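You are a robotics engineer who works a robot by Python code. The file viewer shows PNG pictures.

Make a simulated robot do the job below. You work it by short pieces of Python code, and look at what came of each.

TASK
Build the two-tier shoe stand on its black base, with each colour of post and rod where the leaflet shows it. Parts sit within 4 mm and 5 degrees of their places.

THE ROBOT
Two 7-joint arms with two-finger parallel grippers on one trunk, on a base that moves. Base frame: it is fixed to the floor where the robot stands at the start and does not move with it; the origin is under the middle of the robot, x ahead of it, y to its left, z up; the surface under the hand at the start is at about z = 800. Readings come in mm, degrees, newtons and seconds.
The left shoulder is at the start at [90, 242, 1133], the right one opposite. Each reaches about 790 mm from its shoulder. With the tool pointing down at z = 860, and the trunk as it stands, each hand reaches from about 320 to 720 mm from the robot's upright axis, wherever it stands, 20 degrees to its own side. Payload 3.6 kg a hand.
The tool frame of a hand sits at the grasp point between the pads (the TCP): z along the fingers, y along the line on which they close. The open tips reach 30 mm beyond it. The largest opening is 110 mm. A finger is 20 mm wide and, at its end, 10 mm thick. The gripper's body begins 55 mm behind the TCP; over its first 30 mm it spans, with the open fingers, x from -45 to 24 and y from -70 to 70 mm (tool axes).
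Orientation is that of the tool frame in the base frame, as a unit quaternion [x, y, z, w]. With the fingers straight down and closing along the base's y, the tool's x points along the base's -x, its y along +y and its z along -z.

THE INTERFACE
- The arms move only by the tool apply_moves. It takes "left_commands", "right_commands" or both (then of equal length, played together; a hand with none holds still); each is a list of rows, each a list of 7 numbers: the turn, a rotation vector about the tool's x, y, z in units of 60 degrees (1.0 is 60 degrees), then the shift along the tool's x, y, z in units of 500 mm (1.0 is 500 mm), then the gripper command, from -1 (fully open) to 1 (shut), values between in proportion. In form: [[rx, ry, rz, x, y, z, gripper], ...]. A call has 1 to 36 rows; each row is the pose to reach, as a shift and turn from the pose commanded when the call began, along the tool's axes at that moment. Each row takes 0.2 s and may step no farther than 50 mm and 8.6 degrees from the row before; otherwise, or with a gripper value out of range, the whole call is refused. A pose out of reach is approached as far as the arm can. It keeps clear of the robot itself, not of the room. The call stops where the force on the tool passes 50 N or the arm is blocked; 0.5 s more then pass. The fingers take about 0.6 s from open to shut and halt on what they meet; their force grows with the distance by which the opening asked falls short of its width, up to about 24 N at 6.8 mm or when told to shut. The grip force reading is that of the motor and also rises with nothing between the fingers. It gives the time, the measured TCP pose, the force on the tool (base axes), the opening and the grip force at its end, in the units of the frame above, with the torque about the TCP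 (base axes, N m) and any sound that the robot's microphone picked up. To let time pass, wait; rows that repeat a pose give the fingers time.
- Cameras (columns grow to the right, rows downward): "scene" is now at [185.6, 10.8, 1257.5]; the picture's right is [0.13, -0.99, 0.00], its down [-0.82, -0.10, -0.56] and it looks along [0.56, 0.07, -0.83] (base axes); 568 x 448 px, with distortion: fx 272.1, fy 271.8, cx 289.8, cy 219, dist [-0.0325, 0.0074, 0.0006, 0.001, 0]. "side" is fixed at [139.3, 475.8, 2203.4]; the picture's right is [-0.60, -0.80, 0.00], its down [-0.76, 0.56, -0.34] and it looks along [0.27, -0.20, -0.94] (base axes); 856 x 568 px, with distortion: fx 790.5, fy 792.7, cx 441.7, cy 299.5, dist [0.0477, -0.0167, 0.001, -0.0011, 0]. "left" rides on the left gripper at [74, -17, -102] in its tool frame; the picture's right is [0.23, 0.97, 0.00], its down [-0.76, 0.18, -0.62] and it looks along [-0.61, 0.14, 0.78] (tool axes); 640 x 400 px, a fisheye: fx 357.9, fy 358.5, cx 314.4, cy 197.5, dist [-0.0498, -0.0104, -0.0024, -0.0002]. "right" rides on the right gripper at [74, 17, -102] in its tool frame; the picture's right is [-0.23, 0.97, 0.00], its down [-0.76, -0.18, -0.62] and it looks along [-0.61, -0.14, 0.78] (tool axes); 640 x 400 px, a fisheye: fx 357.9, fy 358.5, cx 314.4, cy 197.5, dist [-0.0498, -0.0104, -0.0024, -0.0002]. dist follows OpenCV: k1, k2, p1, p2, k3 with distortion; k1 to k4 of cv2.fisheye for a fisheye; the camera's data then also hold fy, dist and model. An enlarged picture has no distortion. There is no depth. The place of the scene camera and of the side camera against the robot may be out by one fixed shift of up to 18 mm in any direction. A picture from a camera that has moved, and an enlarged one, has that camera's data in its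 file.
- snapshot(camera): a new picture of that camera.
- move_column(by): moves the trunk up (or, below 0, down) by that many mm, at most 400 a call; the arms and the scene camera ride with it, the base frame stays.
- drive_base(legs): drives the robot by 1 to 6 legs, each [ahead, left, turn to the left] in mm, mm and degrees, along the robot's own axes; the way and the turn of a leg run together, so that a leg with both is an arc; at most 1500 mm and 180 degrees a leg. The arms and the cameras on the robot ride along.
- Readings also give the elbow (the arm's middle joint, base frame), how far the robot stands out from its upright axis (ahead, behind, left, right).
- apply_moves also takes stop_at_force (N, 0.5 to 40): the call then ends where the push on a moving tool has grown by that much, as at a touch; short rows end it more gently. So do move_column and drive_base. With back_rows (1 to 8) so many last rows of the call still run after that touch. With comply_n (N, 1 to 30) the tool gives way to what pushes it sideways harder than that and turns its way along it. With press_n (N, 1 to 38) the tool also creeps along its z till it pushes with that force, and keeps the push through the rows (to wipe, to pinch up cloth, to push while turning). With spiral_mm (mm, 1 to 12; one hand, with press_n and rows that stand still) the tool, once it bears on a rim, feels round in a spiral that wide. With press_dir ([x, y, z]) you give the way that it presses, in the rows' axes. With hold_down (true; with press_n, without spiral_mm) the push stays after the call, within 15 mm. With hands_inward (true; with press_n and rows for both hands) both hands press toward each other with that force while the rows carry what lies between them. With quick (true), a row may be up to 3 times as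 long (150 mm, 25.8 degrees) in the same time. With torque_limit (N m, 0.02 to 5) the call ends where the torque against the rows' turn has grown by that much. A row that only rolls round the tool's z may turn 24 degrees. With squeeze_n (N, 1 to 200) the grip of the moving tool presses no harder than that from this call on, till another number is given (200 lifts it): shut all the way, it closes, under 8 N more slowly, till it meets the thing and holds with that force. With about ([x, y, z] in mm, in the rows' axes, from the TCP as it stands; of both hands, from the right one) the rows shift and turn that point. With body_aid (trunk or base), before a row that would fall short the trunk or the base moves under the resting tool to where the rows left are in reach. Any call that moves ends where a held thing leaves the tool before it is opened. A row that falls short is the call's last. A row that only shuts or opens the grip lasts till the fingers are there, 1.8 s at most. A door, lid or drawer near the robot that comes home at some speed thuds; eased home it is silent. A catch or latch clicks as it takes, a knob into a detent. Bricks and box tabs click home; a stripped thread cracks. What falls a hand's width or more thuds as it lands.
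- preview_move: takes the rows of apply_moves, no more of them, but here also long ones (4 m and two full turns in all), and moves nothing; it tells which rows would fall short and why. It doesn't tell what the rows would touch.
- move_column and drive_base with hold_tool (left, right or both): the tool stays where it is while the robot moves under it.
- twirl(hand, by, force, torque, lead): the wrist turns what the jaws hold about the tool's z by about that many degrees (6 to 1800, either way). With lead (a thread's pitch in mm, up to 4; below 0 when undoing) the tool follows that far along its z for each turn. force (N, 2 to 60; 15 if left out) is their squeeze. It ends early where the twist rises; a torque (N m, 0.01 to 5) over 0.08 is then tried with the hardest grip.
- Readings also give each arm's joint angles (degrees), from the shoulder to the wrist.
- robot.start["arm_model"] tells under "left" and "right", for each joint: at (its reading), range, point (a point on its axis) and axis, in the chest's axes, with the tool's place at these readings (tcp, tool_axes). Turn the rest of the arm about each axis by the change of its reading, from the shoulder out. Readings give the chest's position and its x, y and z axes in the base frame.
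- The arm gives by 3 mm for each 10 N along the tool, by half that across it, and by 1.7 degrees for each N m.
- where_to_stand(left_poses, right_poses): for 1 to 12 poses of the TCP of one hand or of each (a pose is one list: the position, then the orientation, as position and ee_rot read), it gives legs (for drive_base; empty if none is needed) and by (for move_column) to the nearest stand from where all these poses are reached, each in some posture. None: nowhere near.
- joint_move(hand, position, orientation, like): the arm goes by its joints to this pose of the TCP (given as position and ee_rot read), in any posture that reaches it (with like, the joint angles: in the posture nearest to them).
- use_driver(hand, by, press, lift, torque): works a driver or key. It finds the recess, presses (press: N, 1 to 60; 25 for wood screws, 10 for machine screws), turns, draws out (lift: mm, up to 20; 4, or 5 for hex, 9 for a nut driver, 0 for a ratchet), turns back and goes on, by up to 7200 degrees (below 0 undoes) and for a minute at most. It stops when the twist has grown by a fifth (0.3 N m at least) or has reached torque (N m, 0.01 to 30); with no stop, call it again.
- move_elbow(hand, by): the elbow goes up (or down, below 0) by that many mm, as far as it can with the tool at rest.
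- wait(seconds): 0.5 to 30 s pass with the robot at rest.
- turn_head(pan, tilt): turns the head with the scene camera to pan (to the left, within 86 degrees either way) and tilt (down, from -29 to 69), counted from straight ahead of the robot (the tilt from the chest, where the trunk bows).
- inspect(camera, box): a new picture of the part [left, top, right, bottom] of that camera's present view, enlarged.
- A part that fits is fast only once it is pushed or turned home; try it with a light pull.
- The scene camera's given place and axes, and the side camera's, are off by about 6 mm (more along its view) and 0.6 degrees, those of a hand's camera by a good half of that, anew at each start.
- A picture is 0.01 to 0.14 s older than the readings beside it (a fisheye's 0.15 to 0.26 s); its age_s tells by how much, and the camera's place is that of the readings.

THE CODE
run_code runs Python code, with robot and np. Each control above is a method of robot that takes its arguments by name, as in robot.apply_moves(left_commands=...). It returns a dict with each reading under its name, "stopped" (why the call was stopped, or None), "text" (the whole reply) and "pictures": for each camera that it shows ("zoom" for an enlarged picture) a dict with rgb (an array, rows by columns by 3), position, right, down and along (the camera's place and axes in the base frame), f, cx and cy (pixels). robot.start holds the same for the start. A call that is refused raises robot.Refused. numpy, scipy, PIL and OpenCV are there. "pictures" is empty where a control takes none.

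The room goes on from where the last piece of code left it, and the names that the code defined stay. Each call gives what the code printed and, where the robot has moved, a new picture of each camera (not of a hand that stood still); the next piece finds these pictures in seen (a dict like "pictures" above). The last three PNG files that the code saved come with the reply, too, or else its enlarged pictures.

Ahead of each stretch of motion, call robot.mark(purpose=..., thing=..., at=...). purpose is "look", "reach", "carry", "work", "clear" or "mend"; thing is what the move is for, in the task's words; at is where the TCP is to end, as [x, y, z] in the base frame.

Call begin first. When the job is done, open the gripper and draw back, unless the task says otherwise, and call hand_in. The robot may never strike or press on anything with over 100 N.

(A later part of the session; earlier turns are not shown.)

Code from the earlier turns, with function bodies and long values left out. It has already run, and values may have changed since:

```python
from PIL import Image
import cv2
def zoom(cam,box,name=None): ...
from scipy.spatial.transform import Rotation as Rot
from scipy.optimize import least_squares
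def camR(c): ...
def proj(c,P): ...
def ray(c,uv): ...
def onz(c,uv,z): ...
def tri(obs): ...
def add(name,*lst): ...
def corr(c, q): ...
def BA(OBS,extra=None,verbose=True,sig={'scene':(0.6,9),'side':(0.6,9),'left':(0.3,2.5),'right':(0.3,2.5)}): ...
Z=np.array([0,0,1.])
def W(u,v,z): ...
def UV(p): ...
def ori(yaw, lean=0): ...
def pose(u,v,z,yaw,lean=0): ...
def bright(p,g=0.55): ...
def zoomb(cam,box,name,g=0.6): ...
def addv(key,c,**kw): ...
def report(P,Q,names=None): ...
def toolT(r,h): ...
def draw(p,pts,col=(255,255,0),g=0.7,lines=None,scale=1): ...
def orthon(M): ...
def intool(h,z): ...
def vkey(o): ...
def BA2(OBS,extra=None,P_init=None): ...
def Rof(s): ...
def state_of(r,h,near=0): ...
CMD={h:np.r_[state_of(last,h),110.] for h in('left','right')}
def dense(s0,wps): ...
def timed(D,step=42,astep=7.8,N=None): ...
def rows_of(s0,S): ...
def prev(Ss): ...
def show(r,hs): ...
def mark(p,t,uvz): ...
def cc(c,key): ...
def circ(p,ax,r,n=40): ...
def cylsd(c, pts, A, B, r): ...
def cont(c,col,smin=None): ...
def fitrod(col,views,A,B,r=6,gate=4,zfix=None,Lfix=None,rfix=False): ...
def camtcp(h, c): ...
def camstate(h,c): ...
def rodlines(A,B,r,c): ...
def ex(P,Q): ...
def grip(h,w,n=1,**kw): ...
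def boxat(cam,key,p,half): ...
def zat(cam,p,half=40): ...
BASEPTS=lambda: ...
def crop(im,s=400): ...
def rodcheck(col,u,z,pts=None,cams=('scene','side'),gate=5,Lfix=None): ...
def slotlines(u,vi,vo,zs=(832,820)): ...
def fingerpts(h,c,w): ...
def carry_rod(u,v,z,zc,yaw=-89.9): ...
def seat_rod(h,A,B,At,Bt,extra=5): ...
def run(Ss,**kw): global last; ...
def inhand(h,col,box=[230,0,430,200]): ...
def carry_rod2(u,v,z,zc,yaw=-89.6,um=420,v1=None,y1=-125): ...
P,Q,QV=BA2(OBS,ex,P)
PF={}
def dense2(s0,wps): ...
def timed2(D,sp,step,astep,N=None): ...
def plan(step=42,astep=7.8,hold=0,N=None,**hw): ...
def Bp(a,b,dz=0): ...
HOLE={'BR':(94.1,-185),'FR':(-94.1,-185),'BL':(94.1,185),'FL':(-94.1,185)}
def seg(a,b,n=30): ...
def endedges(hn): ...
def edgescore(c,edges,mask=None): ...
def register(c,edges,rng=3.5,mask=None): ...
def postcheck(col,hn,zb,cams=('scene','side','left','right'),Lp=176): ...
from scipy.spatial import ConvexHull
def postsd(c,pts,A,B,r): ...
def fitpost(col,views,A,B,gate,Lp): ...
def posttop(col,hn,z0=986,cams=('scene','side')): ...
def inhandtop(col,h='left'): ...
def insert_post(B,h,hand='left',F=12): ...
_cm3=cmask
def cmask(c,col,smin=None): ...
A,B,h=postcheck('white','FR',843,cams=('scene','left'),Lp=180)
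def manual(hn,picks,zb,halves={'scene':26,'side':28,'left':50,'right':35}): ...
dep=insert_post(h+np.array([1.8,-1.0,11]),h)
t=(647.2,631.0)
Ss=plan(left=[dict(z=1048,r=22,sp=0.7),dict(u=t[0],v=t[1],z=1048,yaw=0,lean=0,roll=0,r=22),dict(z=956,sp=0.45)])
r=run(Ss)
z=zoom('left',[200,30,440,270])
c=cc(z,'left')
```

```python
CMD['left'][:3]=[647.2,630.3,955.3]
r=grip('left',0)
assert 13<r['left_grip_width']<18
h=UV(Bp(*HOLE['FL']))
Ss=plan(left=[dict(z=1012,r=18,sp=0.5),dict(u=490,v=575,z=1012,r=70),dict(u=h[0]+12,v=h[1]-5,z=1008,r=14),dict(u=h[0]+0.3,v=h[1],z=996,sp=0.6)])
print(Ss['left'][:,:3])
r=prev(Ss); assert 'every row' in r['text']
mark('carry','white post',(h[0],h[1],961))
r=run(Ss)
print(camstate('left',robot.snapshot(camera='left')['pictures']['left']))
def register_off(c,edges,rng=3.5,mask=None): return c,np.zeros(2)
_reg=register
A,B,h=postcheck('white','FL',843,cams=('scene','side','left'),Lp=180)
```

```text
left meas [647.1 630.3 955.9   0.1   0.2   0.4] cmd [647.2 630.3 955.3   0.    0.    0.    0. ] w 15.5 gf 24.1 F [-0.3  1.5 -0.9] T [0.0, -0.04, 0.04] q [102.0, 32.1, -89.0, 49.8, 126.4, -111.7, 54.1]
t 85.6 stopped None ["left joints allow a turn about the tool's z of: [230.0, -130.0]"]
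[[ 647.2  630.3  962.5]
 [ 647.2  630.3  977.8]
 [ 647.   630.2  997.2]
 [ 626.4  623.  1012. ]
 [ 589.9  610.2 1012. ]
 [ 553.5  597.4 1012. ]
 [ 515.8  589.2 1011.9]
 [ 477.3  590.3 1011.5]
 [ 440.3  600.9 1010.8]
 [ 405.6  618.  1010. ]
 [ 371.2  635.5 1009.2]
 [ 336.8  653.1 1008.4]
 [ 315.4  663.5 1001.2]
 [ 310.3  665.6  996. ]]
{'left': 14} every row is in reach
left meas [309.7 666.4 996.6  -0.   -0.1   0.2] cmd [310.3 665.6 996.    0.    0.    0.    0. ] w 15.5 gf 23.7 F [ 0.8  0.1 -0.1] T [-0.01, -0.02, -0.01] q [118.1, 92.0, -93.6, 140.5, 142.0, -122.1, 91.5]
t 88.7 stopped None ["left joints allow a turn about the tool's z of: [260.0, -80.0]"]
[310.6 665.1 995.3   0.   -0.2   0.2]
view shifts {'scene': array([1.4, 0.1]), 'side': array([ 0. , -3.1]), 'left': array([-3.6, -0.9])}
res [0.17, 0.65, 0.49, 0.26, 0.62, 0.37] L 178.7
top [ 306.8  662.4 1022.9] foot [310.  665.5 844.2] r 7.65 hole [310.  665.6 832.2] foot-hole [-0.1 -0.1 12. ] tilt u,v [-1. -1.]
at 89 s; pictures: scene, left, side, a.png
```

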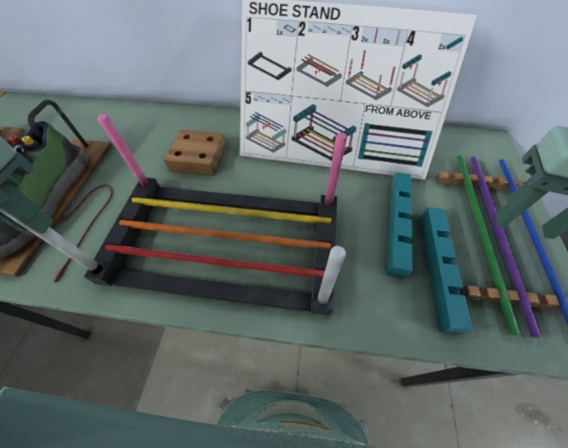

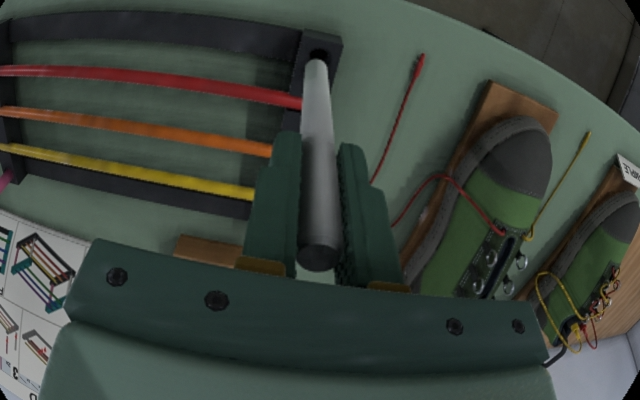

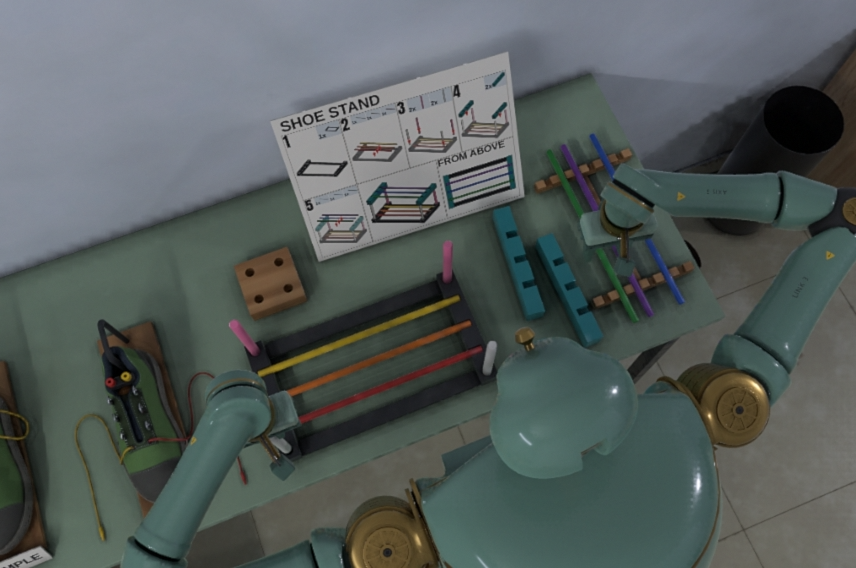

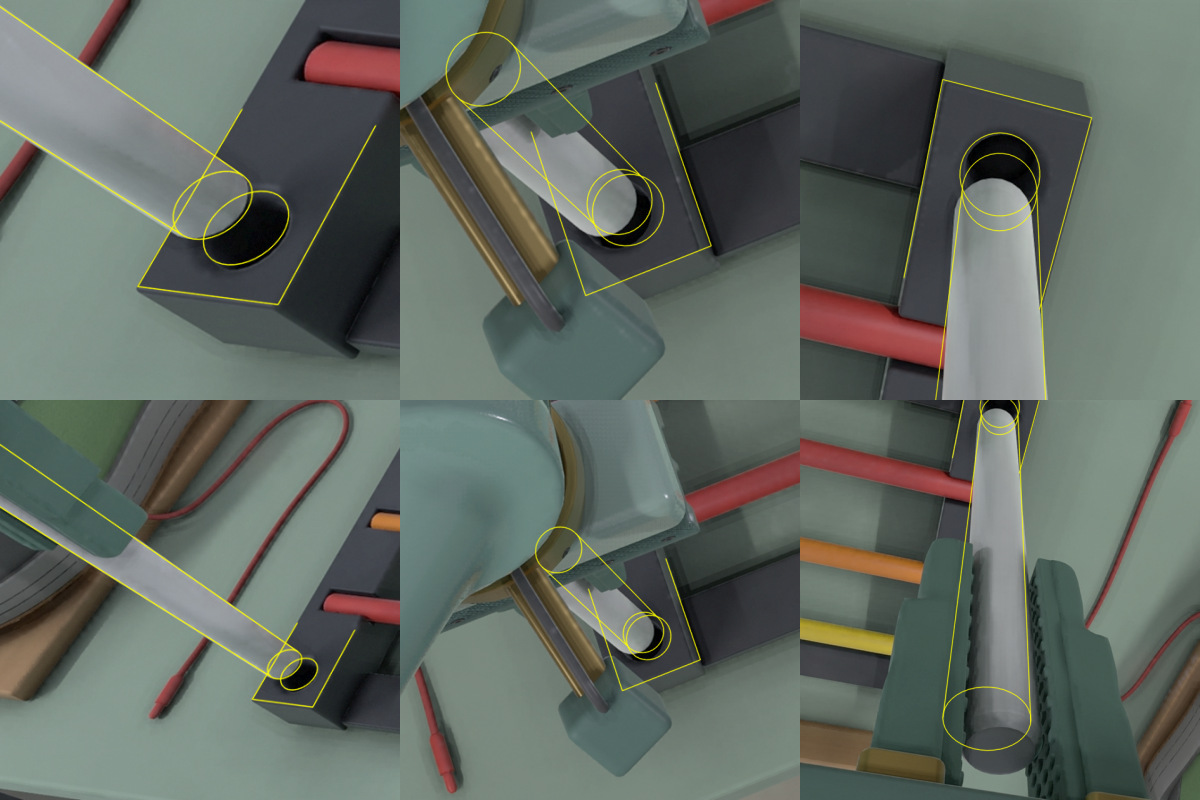

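```python
import io,contextlib
def manual(hn,picks,zb,zf,halves={'scene':26,'side':28,'left':50,'right':35}):
    h=UV(Bp(*HOLE[hn])); ims=[]; obs=[]
    for cam,(ph,pf) in picks.items():
        c=zat(cam,(h[0],h[1],zb+4),halves[cam]); H,Wd=c['rgb'].shape[:2]; m=min(H,Wd)
        T=lambda p:((p[0]+.5)*m/400-.5+(Wd-m)//2,(p[1]+.5)*m/400-.5+(H-m)//2)
        a=UV(onz(c,T(ph),h[2])); b=UV(onz(c,T(pf),zf)); print(cam,'hole shift',a-h,'foot-hole',b-a)
        ims.append(crop(draw(c,[],lines=[circ(W(*a),Z,8.4),circ(W(*b),Z,7.9)]),400))
        d=dict(c); d['position']=c['position']-W(*(a-h)); obs.append((d,T(pf)))
    p,e=tri(obs); print('tri',UV(p)-h,e)
    Image.fromarray(np.hstack(ims)).save('a.png')
manual('FL',{'scene':((246,228),(212,205)),'left':((200,174),(196,216)),'side':((214,213),(202,201))},843,845.5)
```

```text
scene hole shift [ 1.2 -0.1  0. ] foot-hole [-0.5 -1.  13.3]
left hole shift [-3.8 -0.8  0. ] foot-hole [ 4.5  0.3 13.3]
side hole shift [0.4 0.2 0. ] foot-hole [ 0.8  0.2 13.3]
tri [ 1.8  0.2 12.5] [1.9 2.8 0.8]
at 89 s; pictures: a.png
```

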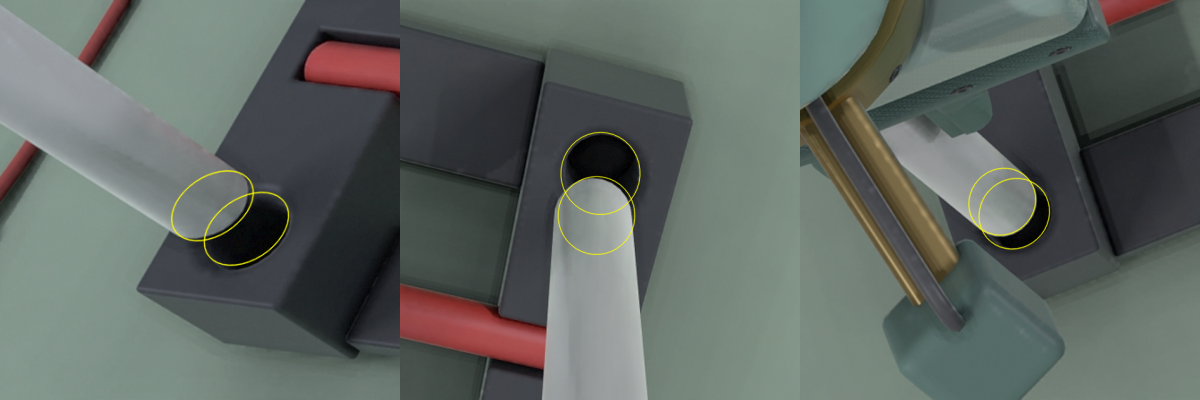

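```python
h=UV(Bp(*HOLE['FL']))
dep=insert_post(h+np.array([0.3,-0.3,11]),h)
assert 21.5<dep<28
mark('clear','white post',(h[0],h[1],1055))
r=grip('left',34)
Ss=plan(hold=1,left=[dict(z=1058,r=25,sp=0.7),dict(u=480,v=172,z=1058,yaw=-6.1,w=46,r=30),dict(u=487.7,v=157.9,z=985,r=20,sp=0.8),dict(z=895,sp=0.8)])
print(Ss['left'][:,:3])
r=prev(Ss); assert 'every row' in r['text']
mark('reach','teal rail',(487.7,157.9,839))
r=run(Ss); print('elbow',UV(r['left_elbow']),UV(r['right_elbow']))
```

```text
left meas [308.1 664.8 960.9  -0.   -0.2   0.1] cmd [310.  665.9 960.9   0.    0.    0.    0. ] w 15.5 gf 23.9 F [0.5 0.1 2.2] T [0.06, -0.1, -0.03] q [113.0, 92.9, -97.1, 141.7, 130.6, -113.9, 86.5]
t 91.5 stopped stopped in row 11 (left hand): the force on the tool changed by as much as was asked; the commanded pose now lies on the row's line, as far along as the tool got ["left joints allow a turn about the tool's z of: [260.0, -80.0]", "stopped in row 11 (left hand): the force on the tool changed by as much as was asked; the commanded pose now lies on the row's line, as far along as the tool got"]
depth 24.102720962213766
left meas [308.4 666.5 961.7  -0.   -0.2   0.1] cmd [310.  665.9 960.9   0.    0.    0.   34. ] w 34.5 gf 0.1 F [ 1.  -0.  -0.5] T [0.05, -0.03, 0.01] q [112.9, 93.2, -97.1, 141.9, 130.6, -113.9, 86.4]
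t 92.0 stopped None ["left joints allow a turn about the tool's z of: [260.0, -80.0]"]
[[ 310.   665.9  971.8]
 [ 310.   665.9  994.8]
 [ 310.   665.9 1023.9]
 [ 312.5  658.8 1052.9]
 [ 325.3  621.7 1058. ]
 [ 338.8  582.4 1058. ]
 [ 352.3  543.1 1058. ]
 [ 365.8  503.8 1058. ]
 [ 379.3  464.5 1058. ]
 [ 392.9  425.2 1058. ]
 [ 406.4  385.9 1058. ]
 [ 419.9  346.6 1058. ]
 [ 433.4  307.3 1058. ]
 [ 447.   268.  1058. ]
 [ 460.5  228.7 1058. ]
 [ 474.   189.7 1056.8]
 [ 482.7  167.1 1032. ]
 [ 486.1  160.8  999.5]
 [ 487.7  157.9  966.5]
 [ 487.7  157.9  933.2]
 [ 487.7  157.9  905.8]
 [ 487.7  157.9  895. ]
 [ 487.7  157.9  895. ]]
{'left': 23} every row is in reach
left meas [489.3 158.1 896.4  -5.9  -0.    0.1] cmd [487.7 157.9 895.   -6.1   0.    0.   46. ] w 45.4 gf 0.1 F [-0.3  0.1 -0.3] T [0.02, 0.01, -0.01] q [96.0, -19.1, -93.2, 51.8, 119.4, -103.2, 97.4]
t 96.8 stopped None ["left joints allow a turn about the tool's z of: [270.0, -80.0]"]
elbow [ 365.7  419.6 1110.9] [ 247.1 -194.8 1191.1]
at 97 s; pictures: scene, left, side
```

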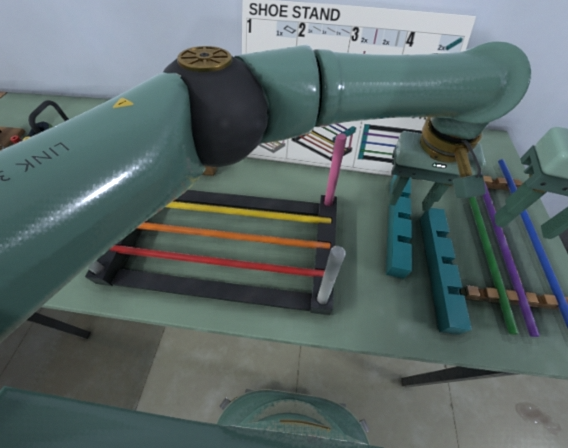

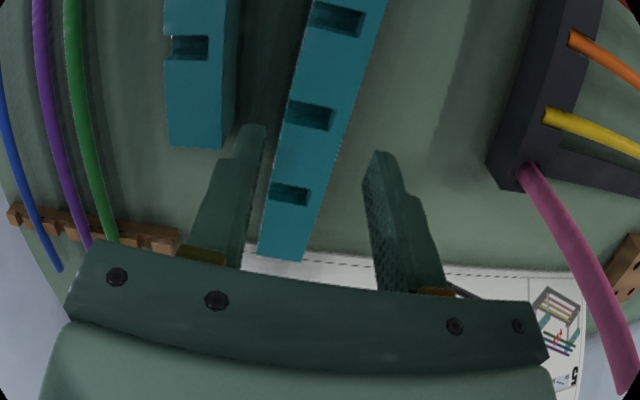

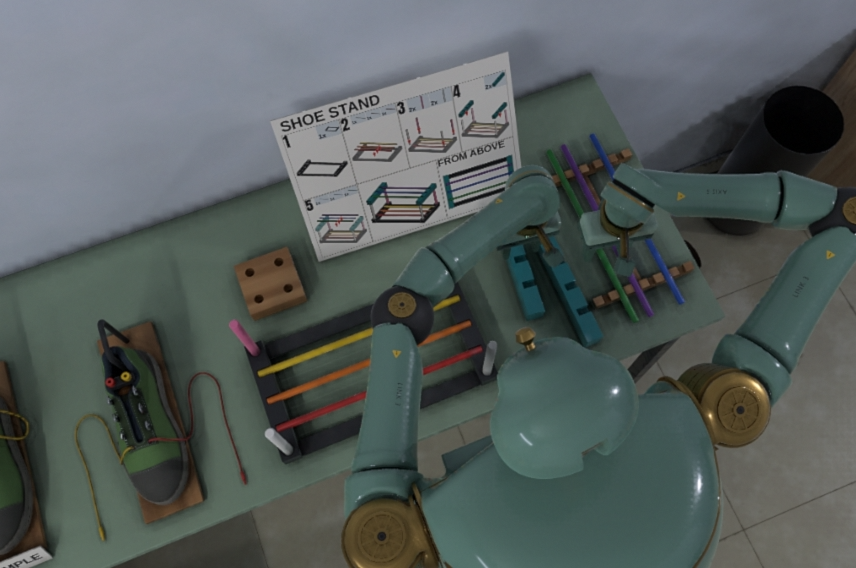

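```python
def railedges(u,v,z,yaw,side=-1,L=219.2,Wd=31.4,H=33,full=False,R=None):
    # z: top face; slots open to side*v
    R=R or Rot.from_euler('z',yaw,degrees=True)
    T=lambda a,b,c=0:W(*(np.array([u,v,z])+R.apply([a,b,c])))
    a,b=L/2,Wd/2; E=[seg(T(-a,-b),T(a,-b),60),seg(T(-a,b),T(a,b),60),seg(T(-a,-b),T(-a,b),15),seg(T(a,-b),T(a,b),15)]
    for s in(-52.2,0,52.2):
        e=side*(b-23.6)
        E+=[seg(T(s-6.3,side*b),T(s-6.3,e),10),seg(T(s+6.3,side*b),T(s+6.3,e),10),seg(T(s-6.3,e),T(s+6.3,e),8)]
    if full: E+=[seg(T(-a,-b,-H),T(a,-b,-H),60),seg(T(-a,b,-H),T(a,b,-H),60),seg(T(-a,-b,-H),T(-a,b,-H),15),seg(T(a,-b,-H),T(a,b,-H),15)]
    return E
z=zoom('left',[150,0,430,280]); c=cc(z,'left'); print(camstate('left',z))
Image.fromarray(draw(c,fingerpts('left',z,46),lines=railedges(487.7,157.9,832.6,-6.07)+railedges(403.2,92.8,832.9,0.1))).save('b.png')
def tops(hns,cams=('scene','side'),z0=988,save='a.png'):
    out={};ims=[]
    for hn in hns:
        col='pink' if hn[0]=='B' else 'white'; h=UV(Bp(*HOLE[hn]))
        vs=[zat(cam,(h[0],h[1],915),{'scene':55,'side':30}[cam]) for cam in cams]+[zat(cam,(h[0],h[1],975),{'scene':22,'side':18}[cam]) for cam in cams]
        A,B=np.array([h[0],h[1],z0]),np.array([h[0],h[1],z0-180.])
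        for gate in(5,2,1.2): A,B,r=fitpost(col,vs,A,B,gate,180)
        print(hn,'top',A,'top-hole',A-h,'foot-hole',B-h); out[hn]=A
        ims.append(np.hstack([crop(draw(c,[],lines=rodlines(A,B,r,c)),300) for c in vs]))
    Image.fromarray(np.vstack(ims)).save(save); return out
T_=tops(['BR','FR'])
```

```text
[490.6 157.9 894.   -5.9  -0.2   0.3]
res [0.25, 0.13] L 179.8
BR top [492.4 297.7 994.5] top-hole [ -7.8   1.1 162.3] foot-hole [ -2.7   1.  -17.5]
res [0.2, 0.15, 0.17, 0.14] L 179.7
FR top [312.6 296.  988.7] top-hole [  0.7   0.4 156.5] foot-hole [ -1.7   1.5 -23.2]
at 97 s; pictures: b.png, a.png
```

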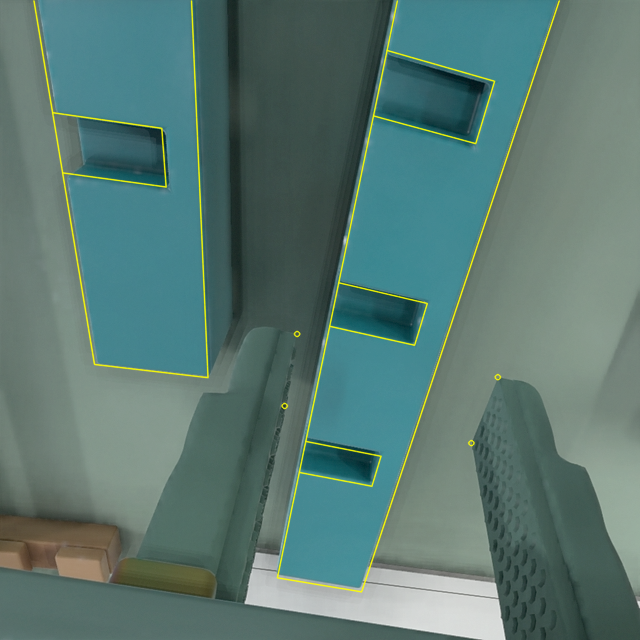

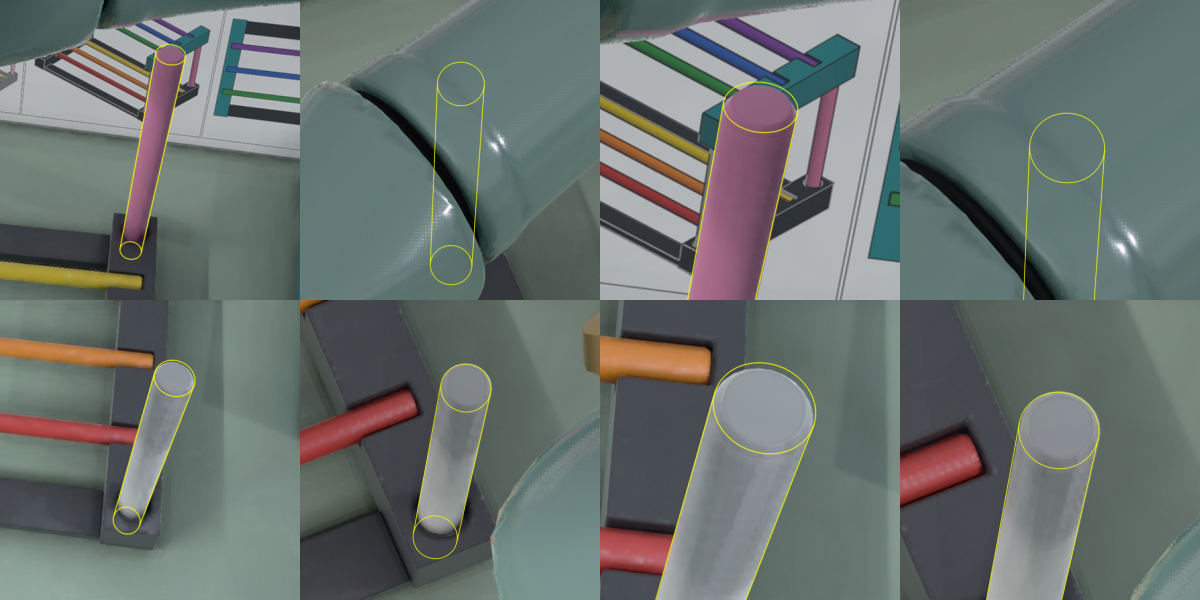

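```python
def top1(hn,cam,z0=988.4,c=None):
    col='pink' if hn[0]=='B' else 'white'; h=UV(Bp(*HOLE[hn]))
    c=c or zat(cam,(h[0],h[1],975),{'scene':24,'side':20}[cam]); p=cont(c,col); x=np.zeros(2); B=W(h[0],h[1],808.4)
    for gate in(5,2,1.2):
        f=lambda x,p:postsd(c,p,W(h[0]+x[0],h[1]+x[1],z0),B,7.85)
        pp=p[np.abs(f(x,p))<gate]; x=least_squares(lambda x:f(x,pp)/0.3,x,loss='soft_l1').x
    A=np.array([h[0]+x[0],h[1]+x[1],z0]); print(hn,cam,'top',A,'off',np.round(x,1),'res',round(float(np.median(np.abs(f(x,pp)))),2))
    return A,crop(draw(c,[],lines=rodlines(A,UV(B),7.85,c)),300)
res=[top1(hn,cam) for hn,cam in(('BL','side'),('FL','side'),('FR','side'),('FR','scene'),('BR','scene'))]
Image.fromarray(np.hstack([r_[1] for r_ in res])).save('a.png')
CMD['left'][:4]=[489.7,158.0,895.1,-5.95]
Ss=plan(step=10,left=[dict(u=487.7,v=157.9,z=875,yaw=-6.07,r=8),dict(z=839)])
r=prev(Ss); assert 'every row' in r['text']
r=run(Ss,stop_at_force=5); print('elbow',UV(r['left_elbow']))
assert not r['stopped']
r=grip('left',0)
```

```text
BL side top [498.8 666.2 988.4] off [ 0.5 -0.4] res 0.14
FL side top [310.7 665.1 988.4] off [ 0.7 -0.5] res 0.17
FR side top [313.2 295.4 988.4] off [ 1.2 -0.2] res 0.12
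FR scene top [312.7 296.2 988.4] off [0.7 0.6] res 0.14
BR scene top [500.4 296.9 988.4] off [0.2 0.3] res 0.17
{'left': 8} every row is in reach
left meas [486.3 157.5 842.   -6.   -0.2   0.3] cmd [487.7 157.9 839.   -6.1   0.    0.   46. ] w 45.4 gf 0.1 F [ 0.6  0.2 -0.3] T [-0.01, -0.02, 0.05] q [89.5, -20.2, -95.7, 48.6, 112.5, -97.5, 93.5]
t 99.6 stopped None ["left joints allow a turn about the tool's z of: [270.0, -80.0]"]
elbow [ 359.6  416.  1077.3]
left meas [486.2 157.  842.5  -6.   -0.2   0.3] cmd [487.7 157.9 839.   -6.1   0.    0.    0. ] w 31.7 gf 23.7 F [ 0.1 -0.1  0.1] T [0.02, 0.04, -0.02] q [89.5, -20.3, -95.7, 48.4, 112.6, -97.6, 93.5]
t 100.2 stopped None ["left joints allow a turn about the tool's z of: [270.0, -80.0]"]
at 100 s; pictures: scene, left, side, a.png
```

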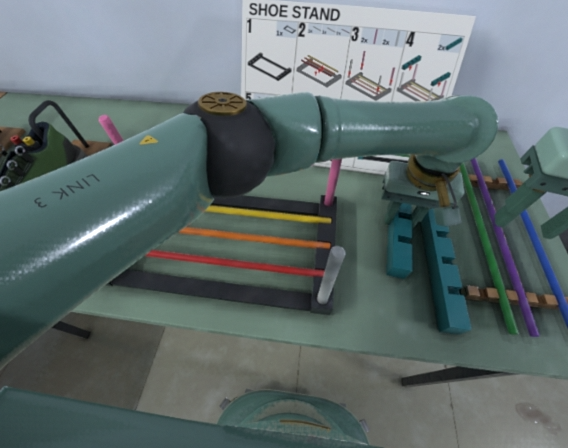

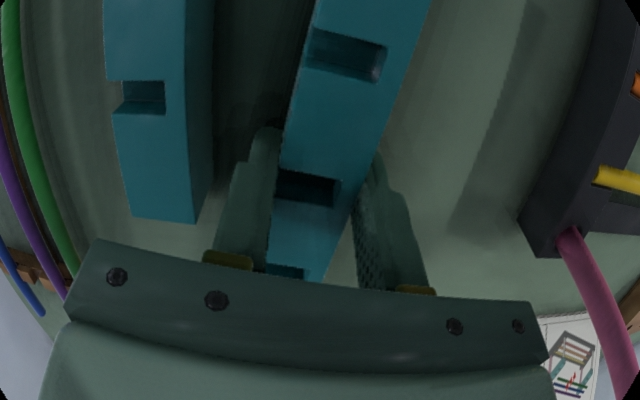

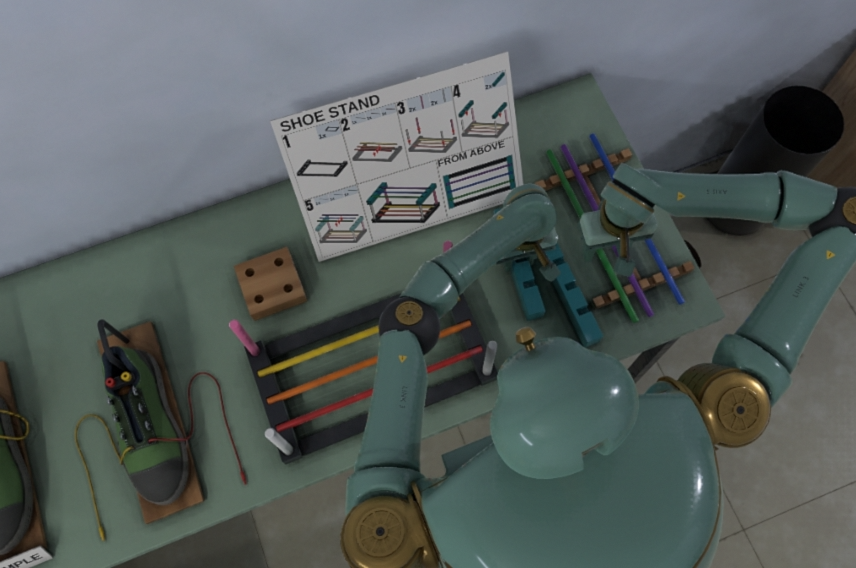

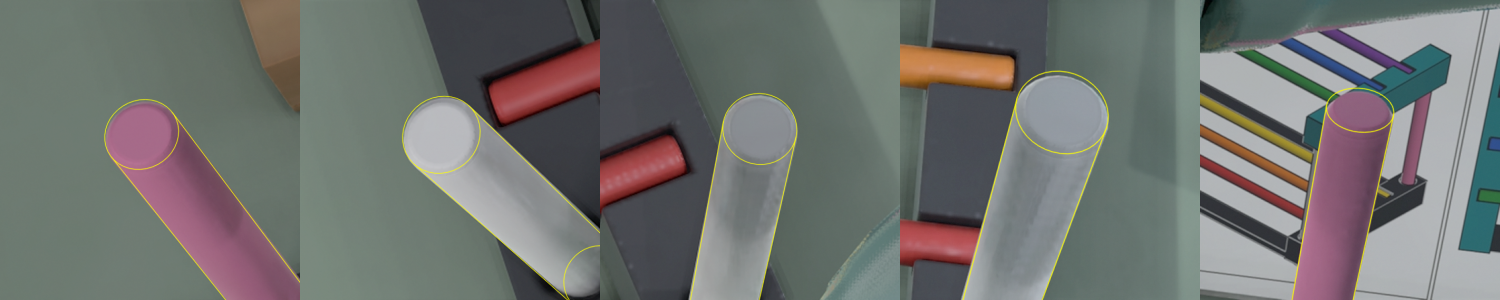

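```python
Ss=plan(hold=1,left=[dict(z=900,r=25,sp=0.7),dict(u=470,v=178,z=1065,r=45),dict(u=406,v=650,z=1062,yaw=0.3,r=18),dict(u=404.3,v=665.8,z=1038,sp=0.5)])
print(Ss['left'][:,:4])
r=prev(Ss); assert 'every row' in r['text']
mark('carry','teal rail',(404.3,665.8,1006))
r=run(Ss)
z=zoom('left',[220,0,460,280]); print(camstate('left',z))
ct=corr(intool('left',z),Q['left'])
def toolrail(x,side):
    # x: along, across, height of top (tool axes), yaw, pitch
    E=railedges(0,0,0,0,side); out=[]
    Rr=Rot.from_euler('zy',[x[3],x[4]],degrees=True)
    for e in E:
        l=np.array([UV(p) for p in e])*[-1,1,-1]
        out.append(Rr.apply(l)+x[:3])
    return out
from scipy.optimize import minimize
def fitinhand(ct,side,x0):
    def vis(E):
        return [e[(e[:,0]>-12)&(e[:,0]<66)] for e in E]
    idx=[(e[:,0]>-12)&(e[:,0]<64) for e in toolrail(x0,side)]
    sel=lambda x:[e[i] for e,i in zip(toolrail(x,side),idx) if i.sum()>3]
    f=edgescore(ct,sel(x0)); best=None
    for dx in(-2,0,2):
      for dz in(-2,0,2):
        s=minimize(lambda x:-f(sel(np.r_[x,0])),np.array(x0[:4])+[dx,0,dz,0],method='Nelder-Mead',options=dict(initial_simplex=np.r_[[np.array(x0[:4])+[dx,0,dz,0]],np.array(x0[:4])+[dx,0,dz,0]+np.diag([.7,.5,.7,.3])],xatol=0.03,fatol=0.01))
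        if best is None or s.fun<best.fun: best=s
    return np.r_[best.x,0],sel(np.r_[best.x,0])
xr,E=fitinhand(ct,-1,np.array([0,0,8,0,0.])); print('rail in hand',np.round(xr,2).tolist())
Image.fromarray(draw(ct,[],lines=E)).save('b.png')
```

```text
[[ 487.7  157.9  850.    -6.1]
 [ 487.7  157.9  873.2   -6.1]
 [ 486.7  159.1  905.8   -6.1]
 [ 482.8  163.5  946.1   -6.1]
 [ 478.3  168.6  987.4   -6.1]
 [ 473.8  174.  1028.7   -6.1]
 [ 467.7  198.1 1060.3   -5.8]
 [ 461.7  239.  1064.6   -5.2]
 [ 456.1  280.4 1064.3   -4.7]
 [ 450.5  321.9 1064.1   -4.1]
 [ 444.9  363.4 1063.8   -3.6]
 [ 439.2  404.8 1063.6   -3. ]
 [ 433.6  446.3 1063.3   -2.4]
 [ 428.   487.8 1063.    -1.9]
 [ 422.4  529.3 1062.8   -1.3]
 [ 416.7  570.7 1062.5   -0.8]
 [ 411.1  612.2 1062.2   -0.2]
 [ 406.1  649.8 1057.8    0.3]
 [ 404.7  662.1 1043.7    0.3]
 [ 404.3  665.8 1038.     0.3]
 [ 404.3  665.8 1038.     0.3]]
{'left': 21} every row is in reach
left meas [ 403.1  665.1 1037.9    0.2    0.1    0.1] cmd [ 404.3  665.8 1038.     0.3    0.     0.     0. ] w 31.7 gf 24.0 F [ 0.5  0.4 -1.1] T [0.01, -0.02, 0.0] q [114.6, 75.7, -86.0, 119.7, 148.0, -129.1, 92.1]
t 104.6 stopped None ["left joints allow a turn about the tool's z of: [290.0, -80.0]"]
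[ 403.6  666.7 1036.3    0.2    0.2    0.1]
rail in hand [0.09, 0.23, 6.0, 0.22, 0.0]
at 105 s; pictures: scene, left, side, b.png
```

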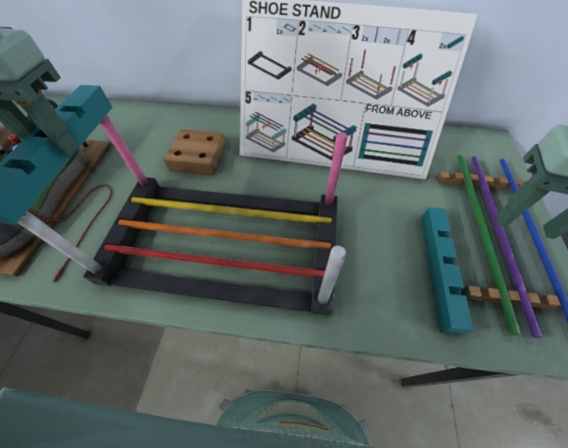

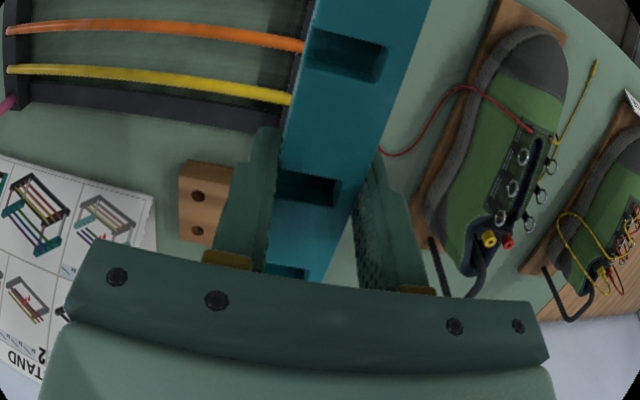

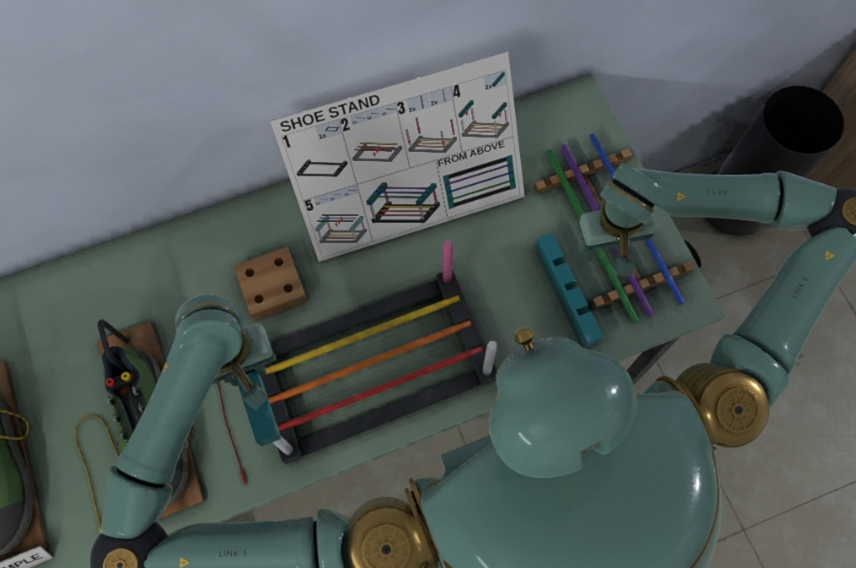

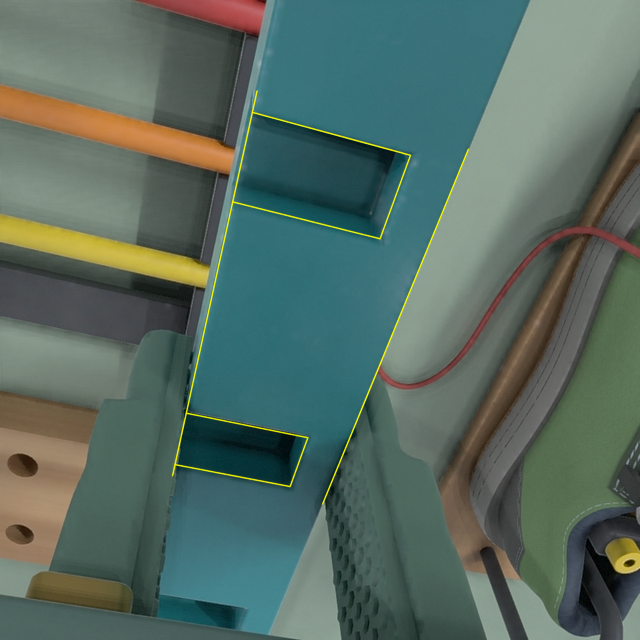

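```python
def railcorners(x,L=219.2,Wd=31.4,H=33):
    R=Rot.from_euler('zy',[x[3],x[4]],degrees=True)
    return np.array([W(*(np.array(x[:3])+R.apply([a*L/2,b*Wd/2,-c*H]))) for a in(-1,1) for b in(-1,1) for c in(0,1)])
def boxsd(c,p,x):
    C=railcorners(x); E=ConvexHull(proj(c,C)).equations
    return (p@E[:,:2].T+E[:,2]).max(1)*np.linalg.norm(C.mean(0)-c['position'])/c['f']
def fitrail(vs,x0,prior=(5,5,5,2,1)):
    x=np.array(x0,float); ps=[cont(c,'teal') for c in vs]
    for gate in(5,2.5,1.3):
        pp=[(c,p[np.abs(boxsd(c,p,x))<gate]) for c,p in zip(vs,ps) if len(p)]; pp=[(c,p) for c,p in pp if len(p)]
        x=least_squares(lambda x:np.concatenate([boxsd(c,p,x)/0.5 for c,p in pp]+[(x-x0)/np.array(prior)]),x,loss='soft_l1').x
    print('rail',np.round(x,2).tolist(),'res',[round(float(np.median(np.abs(boxsd(c,p,x)))),2) for c,p in pp]); return x
def railcheck(x0,side,hns,cams=('scene','side'),save='a.png'):
    vs=[zat(cam,(x0[0]+du,x0[1],x0[2]-30),{'scene':48,'side':34}[cam]) for cam in cams for du in(-88,88)]
    x=fitrail(vs,x0)
    pl=lambda c:sum([rodlines(TOP[hn],UV(Bp(*HOLE[hn])),7.85,c) for hn in hns],[])
    ims=[crop(draw(c,[],lines=railedges(*x[:4],side,full=True,R=Rot.from_euler('zy',x[3:5],degrees=True))+pl(c)),448) for c in vs]
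    Image.fromarray(np.vstack([np.hstack(ims[i:i+2]) for i in range(0,len(ims),2)])).save(save); return x
TOP={'BL':np.array([498.6,666.3,988.4]),'FL':np.array([310.5,665.2,988.4]),'FR':np.array([312.8,295.8,988.4]),'BR':np.array([500.5,296.8,988.4])}
x=railcheck([403.5,666.1,1031,0.1,0],-1,['BL','FL'])
```

```text
rail [403.06, 666.97, 1030.03, 0.29, 0.05] res [0.18, 0.67, 0.07, 0.5]
at 105 s; pictures: a.png
```

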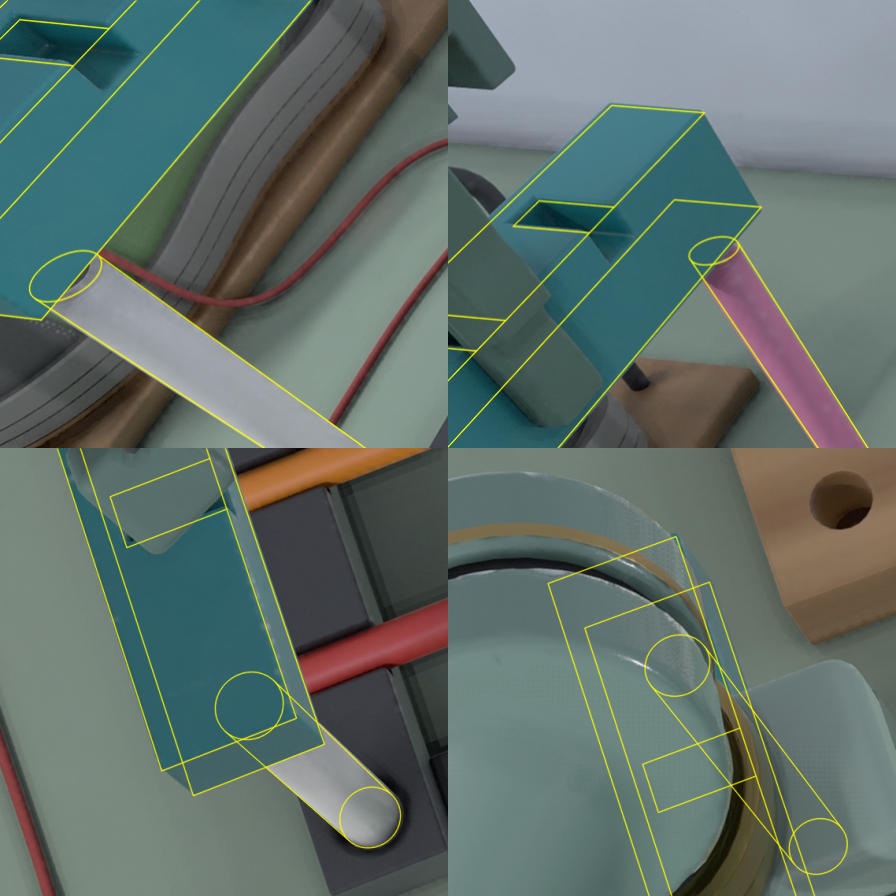

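```python
def seat_rail(hand,x,hns,F=12):
    a,b=TOP[hns[0]],TOP[hns[1]]; m=(a+b)/2; yw=np.degrees(np.arctan2(a[1]-b[1],a[0]-b[0])); gap=x[2]-33-988.4; z0=CMD[hand][2]
    print('corr',m[:2]-x[:2],yw-x[3],'gap',gap)
    Ss=plan(step=5,**{hand:[dict(du=m[0]-x[0],dv=m[1]-x[1],dyaw=yw-x[3],dz=-3,r=2),dict(dz=3-gap-30)]})
    r=run(Ss,stop_at_force=F); d=z0-CMD[hand][2]-gap; print('depth',d); return d
d=seat_rail('left',x,['BL','FL'])
x=railcheck([404.5,665.8,1021.4-d,0.3,0],-1,['BL','FL'])
```

```text
corr [ 1.5 -1.2] 0.04462291976676813 gap 8.63485254656041
left meas [ 404.6  664.2 1008.3    0.2    0.     0. ] cmd [ 405.8  664.6 1008.3    0.3    0.     0.     0. ] w 31.7 gf 24.3 F [-0.2  0.1  3.2] T [-0.02, -0.03, 0.04] q [109.5, 76.4, -85.8, 121.1, 140.7, -123.1, 88.5]
t 107.1 stopped stopped in row 10 (left hand): the force on the tool changed by as much as was asked; the commanded pose now lies on the row's line, as far along as the tool got ["left joints allow a turn about the tool's z of: [290.0, -90.0]", "stopped in row 10 (left hand): the force on the tool changed by as much as was asked; the commanded pose now lies on the row's line, as far along as the tool got"]
depth 21.02753715336371
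rail [404.88, 665.2, 1001.8, 0.5, -0.11] res [0.16, 0.61, 0.1, 0.71]
at 107 s; pictures: scene, left, side, a.png
```

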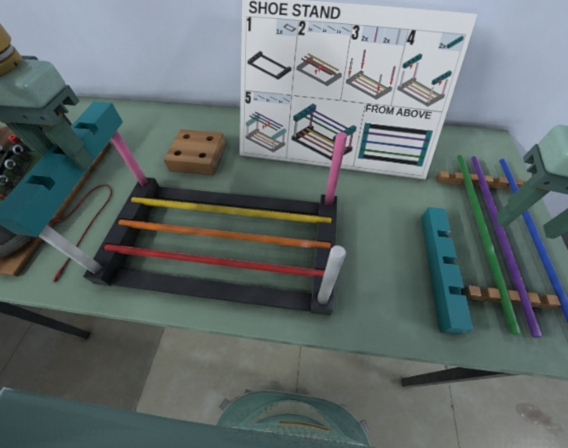

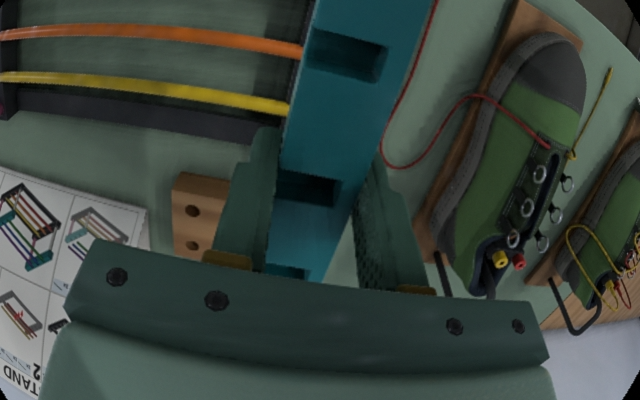

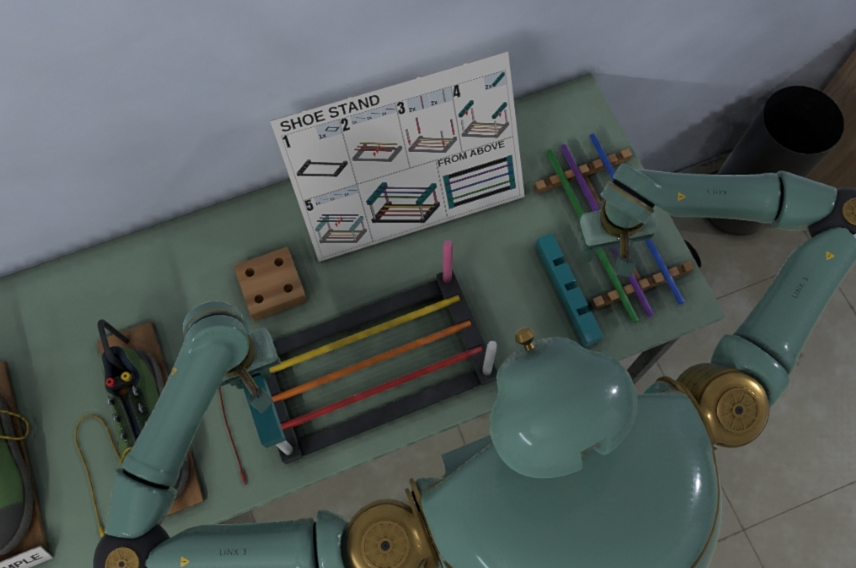

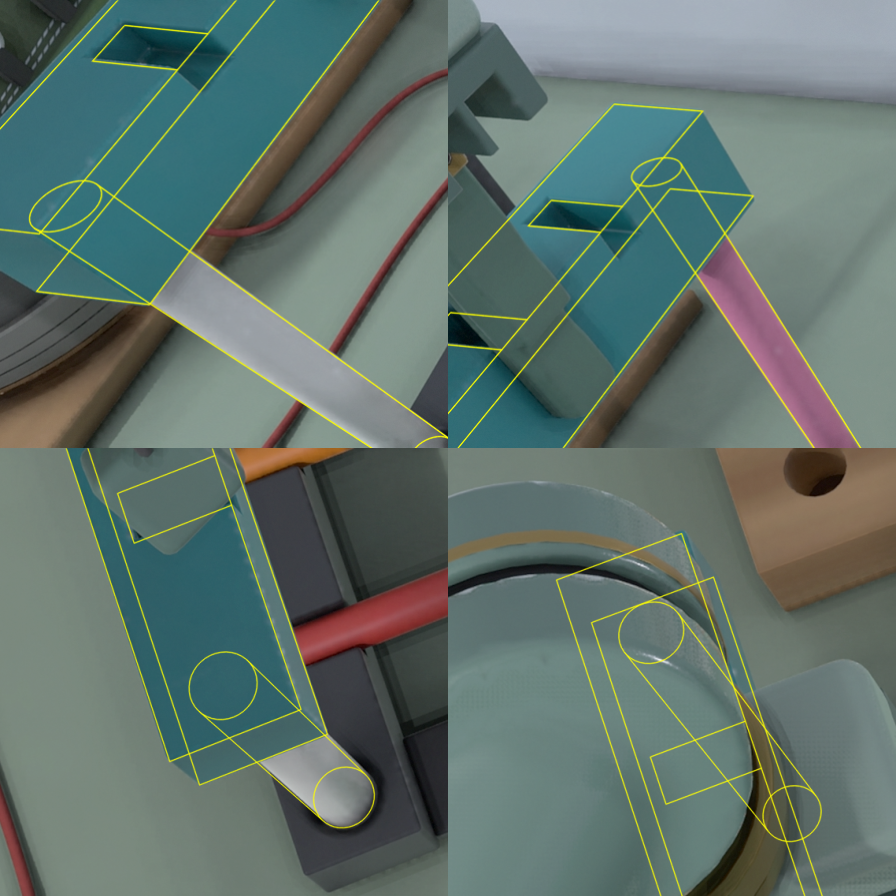

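```python
mark('work','teal rail',(405,665.5,1006))
Ss=plan(step=3,left=[dict(dz=-11)])
r=run(Ss,stop_at_force=22)
x=railcheck([404.8,665.4,1001.5,0.4,0],-1,['BL','FL'])
```

```text
left meas [ 404.2  664.6 1008.2    0.2   -0.1    0.1] cmd [ 405.8  664.6 1008.2    0.3    0.     0.     0. ] w 31.7 gf 24.3 F [0.2 0.9 3.7] T [0.03, -0.05, -0.06] q [109.3, 76.5, -85.6, 121.2, 140.6, -123.1, 88.4]
t 108.9 stopped stopped in row 6 (left hand): the force on the tool changed by as much as was asked; the commanded pose now lies on the row's line, as far along as the tool got ["left joints allow a turn about the tool's z of: [290.0, -90.0]", "stopped in row 6 (left hand): the force on the tool changed by as much as was asked; the commanded pose now lies on the row's line, as far along as the tool got"]
rail [404.6, 665.62, 1001.82, 0.61, -0.04] res [0.18, 0.62, 0.11, 0.73]
at 109 s; pictures: scene, side, a.png
```

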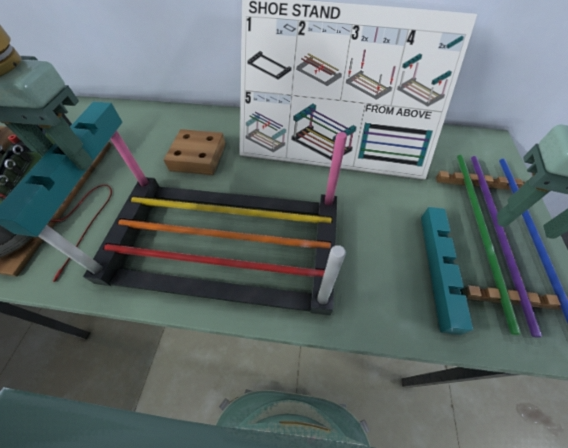

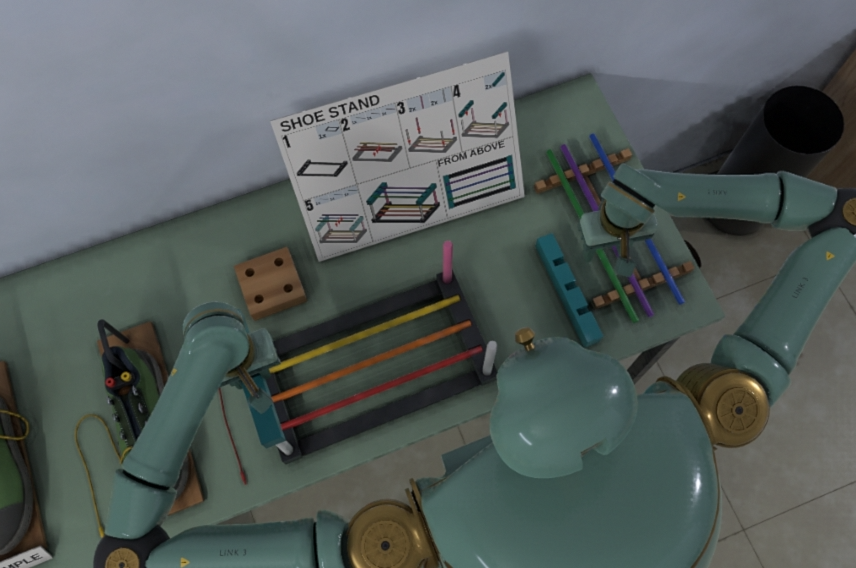

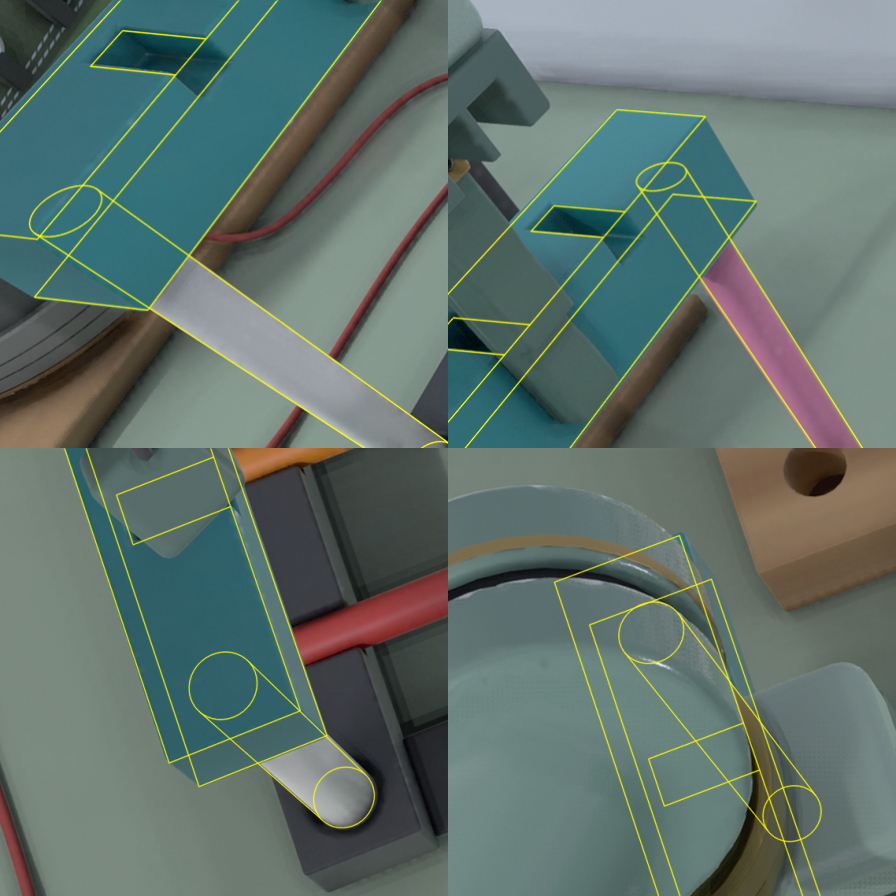

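```python
mark('clear','teal rail',(400,775,1095))
r=grip('left',50)
Ss=plan(left=[dict(z=1070,r=25,sp=0.7),dict(u=400,v=775,z=1095,yaw=0)])
r=prev(Ss); assert 'every row' in r['text']
r=run(Ss)
Ss=plan(hold=1,right=[dict(u=403.2,v=92.8,z=930,yaw=0.1,r=25),dict(z=885,sp=0.7)])
r=prev(Ss); assert 'every row' in r['text']
mark('reach','teal rail',(403.2,92.8,839))
r=run(Ss)
z=zoom('right',[180,0,460,280]); c=cc(z,'right'); print(camstate('right',z))
Image.fromarray(draw(c,fingerpts('right',z,48),lines=railedges(403.2,92.8,832.9,0.1))).save('b.png')
```

```text
left meas [ 404.2  664.7 1008.     0.2    0.     0. ] cmd [ 405.8  664.6 1008.2    0.3    0.     0.    50. ] w 49.9 gf 0.0 F [ 0.2 -0.4 -0.4] T [-0.04, 0.01, -0.03] q [109.3, 76.5, -85.6, 121.3, 140.7, -123.2, 88.4]
t 109.9 stopped None ["left joints allow a turn about the tool's z of: [290.0, -90.0]"]
{'left': 7} every row is in reach
left meas [ 399.5  776.  1093.7    0.2   -0.2    0.3] cmd [ 400.  775. 1095.    0.    0.    0.   50.] w 49.9 gf 0.1 F [-0.1 -0.  -0.8] T [0.01, 0.01, 0.0] q [123.4, 82.4, -85.8, 104.1, 163.6, -152.0, 87.7]
t 111.7 stopped None ["left joints allow a turn about the tool's z of: [260.0, -90.0]"]
{'right': 6} every row is in reach
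right meas [403.3  92.7 885.8  -0.   -0.1  -0.5] cmd [403.2  92.8 885.    0.1   0.    0.   48. ] w 47.6 gf 0.0 F [0.8 0.1 0.5] T [-0.02, -0.01, 0.02] q [109.4, 53.2, -111.2, 126.5, -121.2, 89.3, -133.2]
t 113.1 stopped None ["right joints allow a turn about the tool's z of: [340.0, -40.0]"]
[403.3  91.8 885.4   0.1  -0.1  -0.3]
at 113 s; pictures: scene, right, left, side, b.png
```

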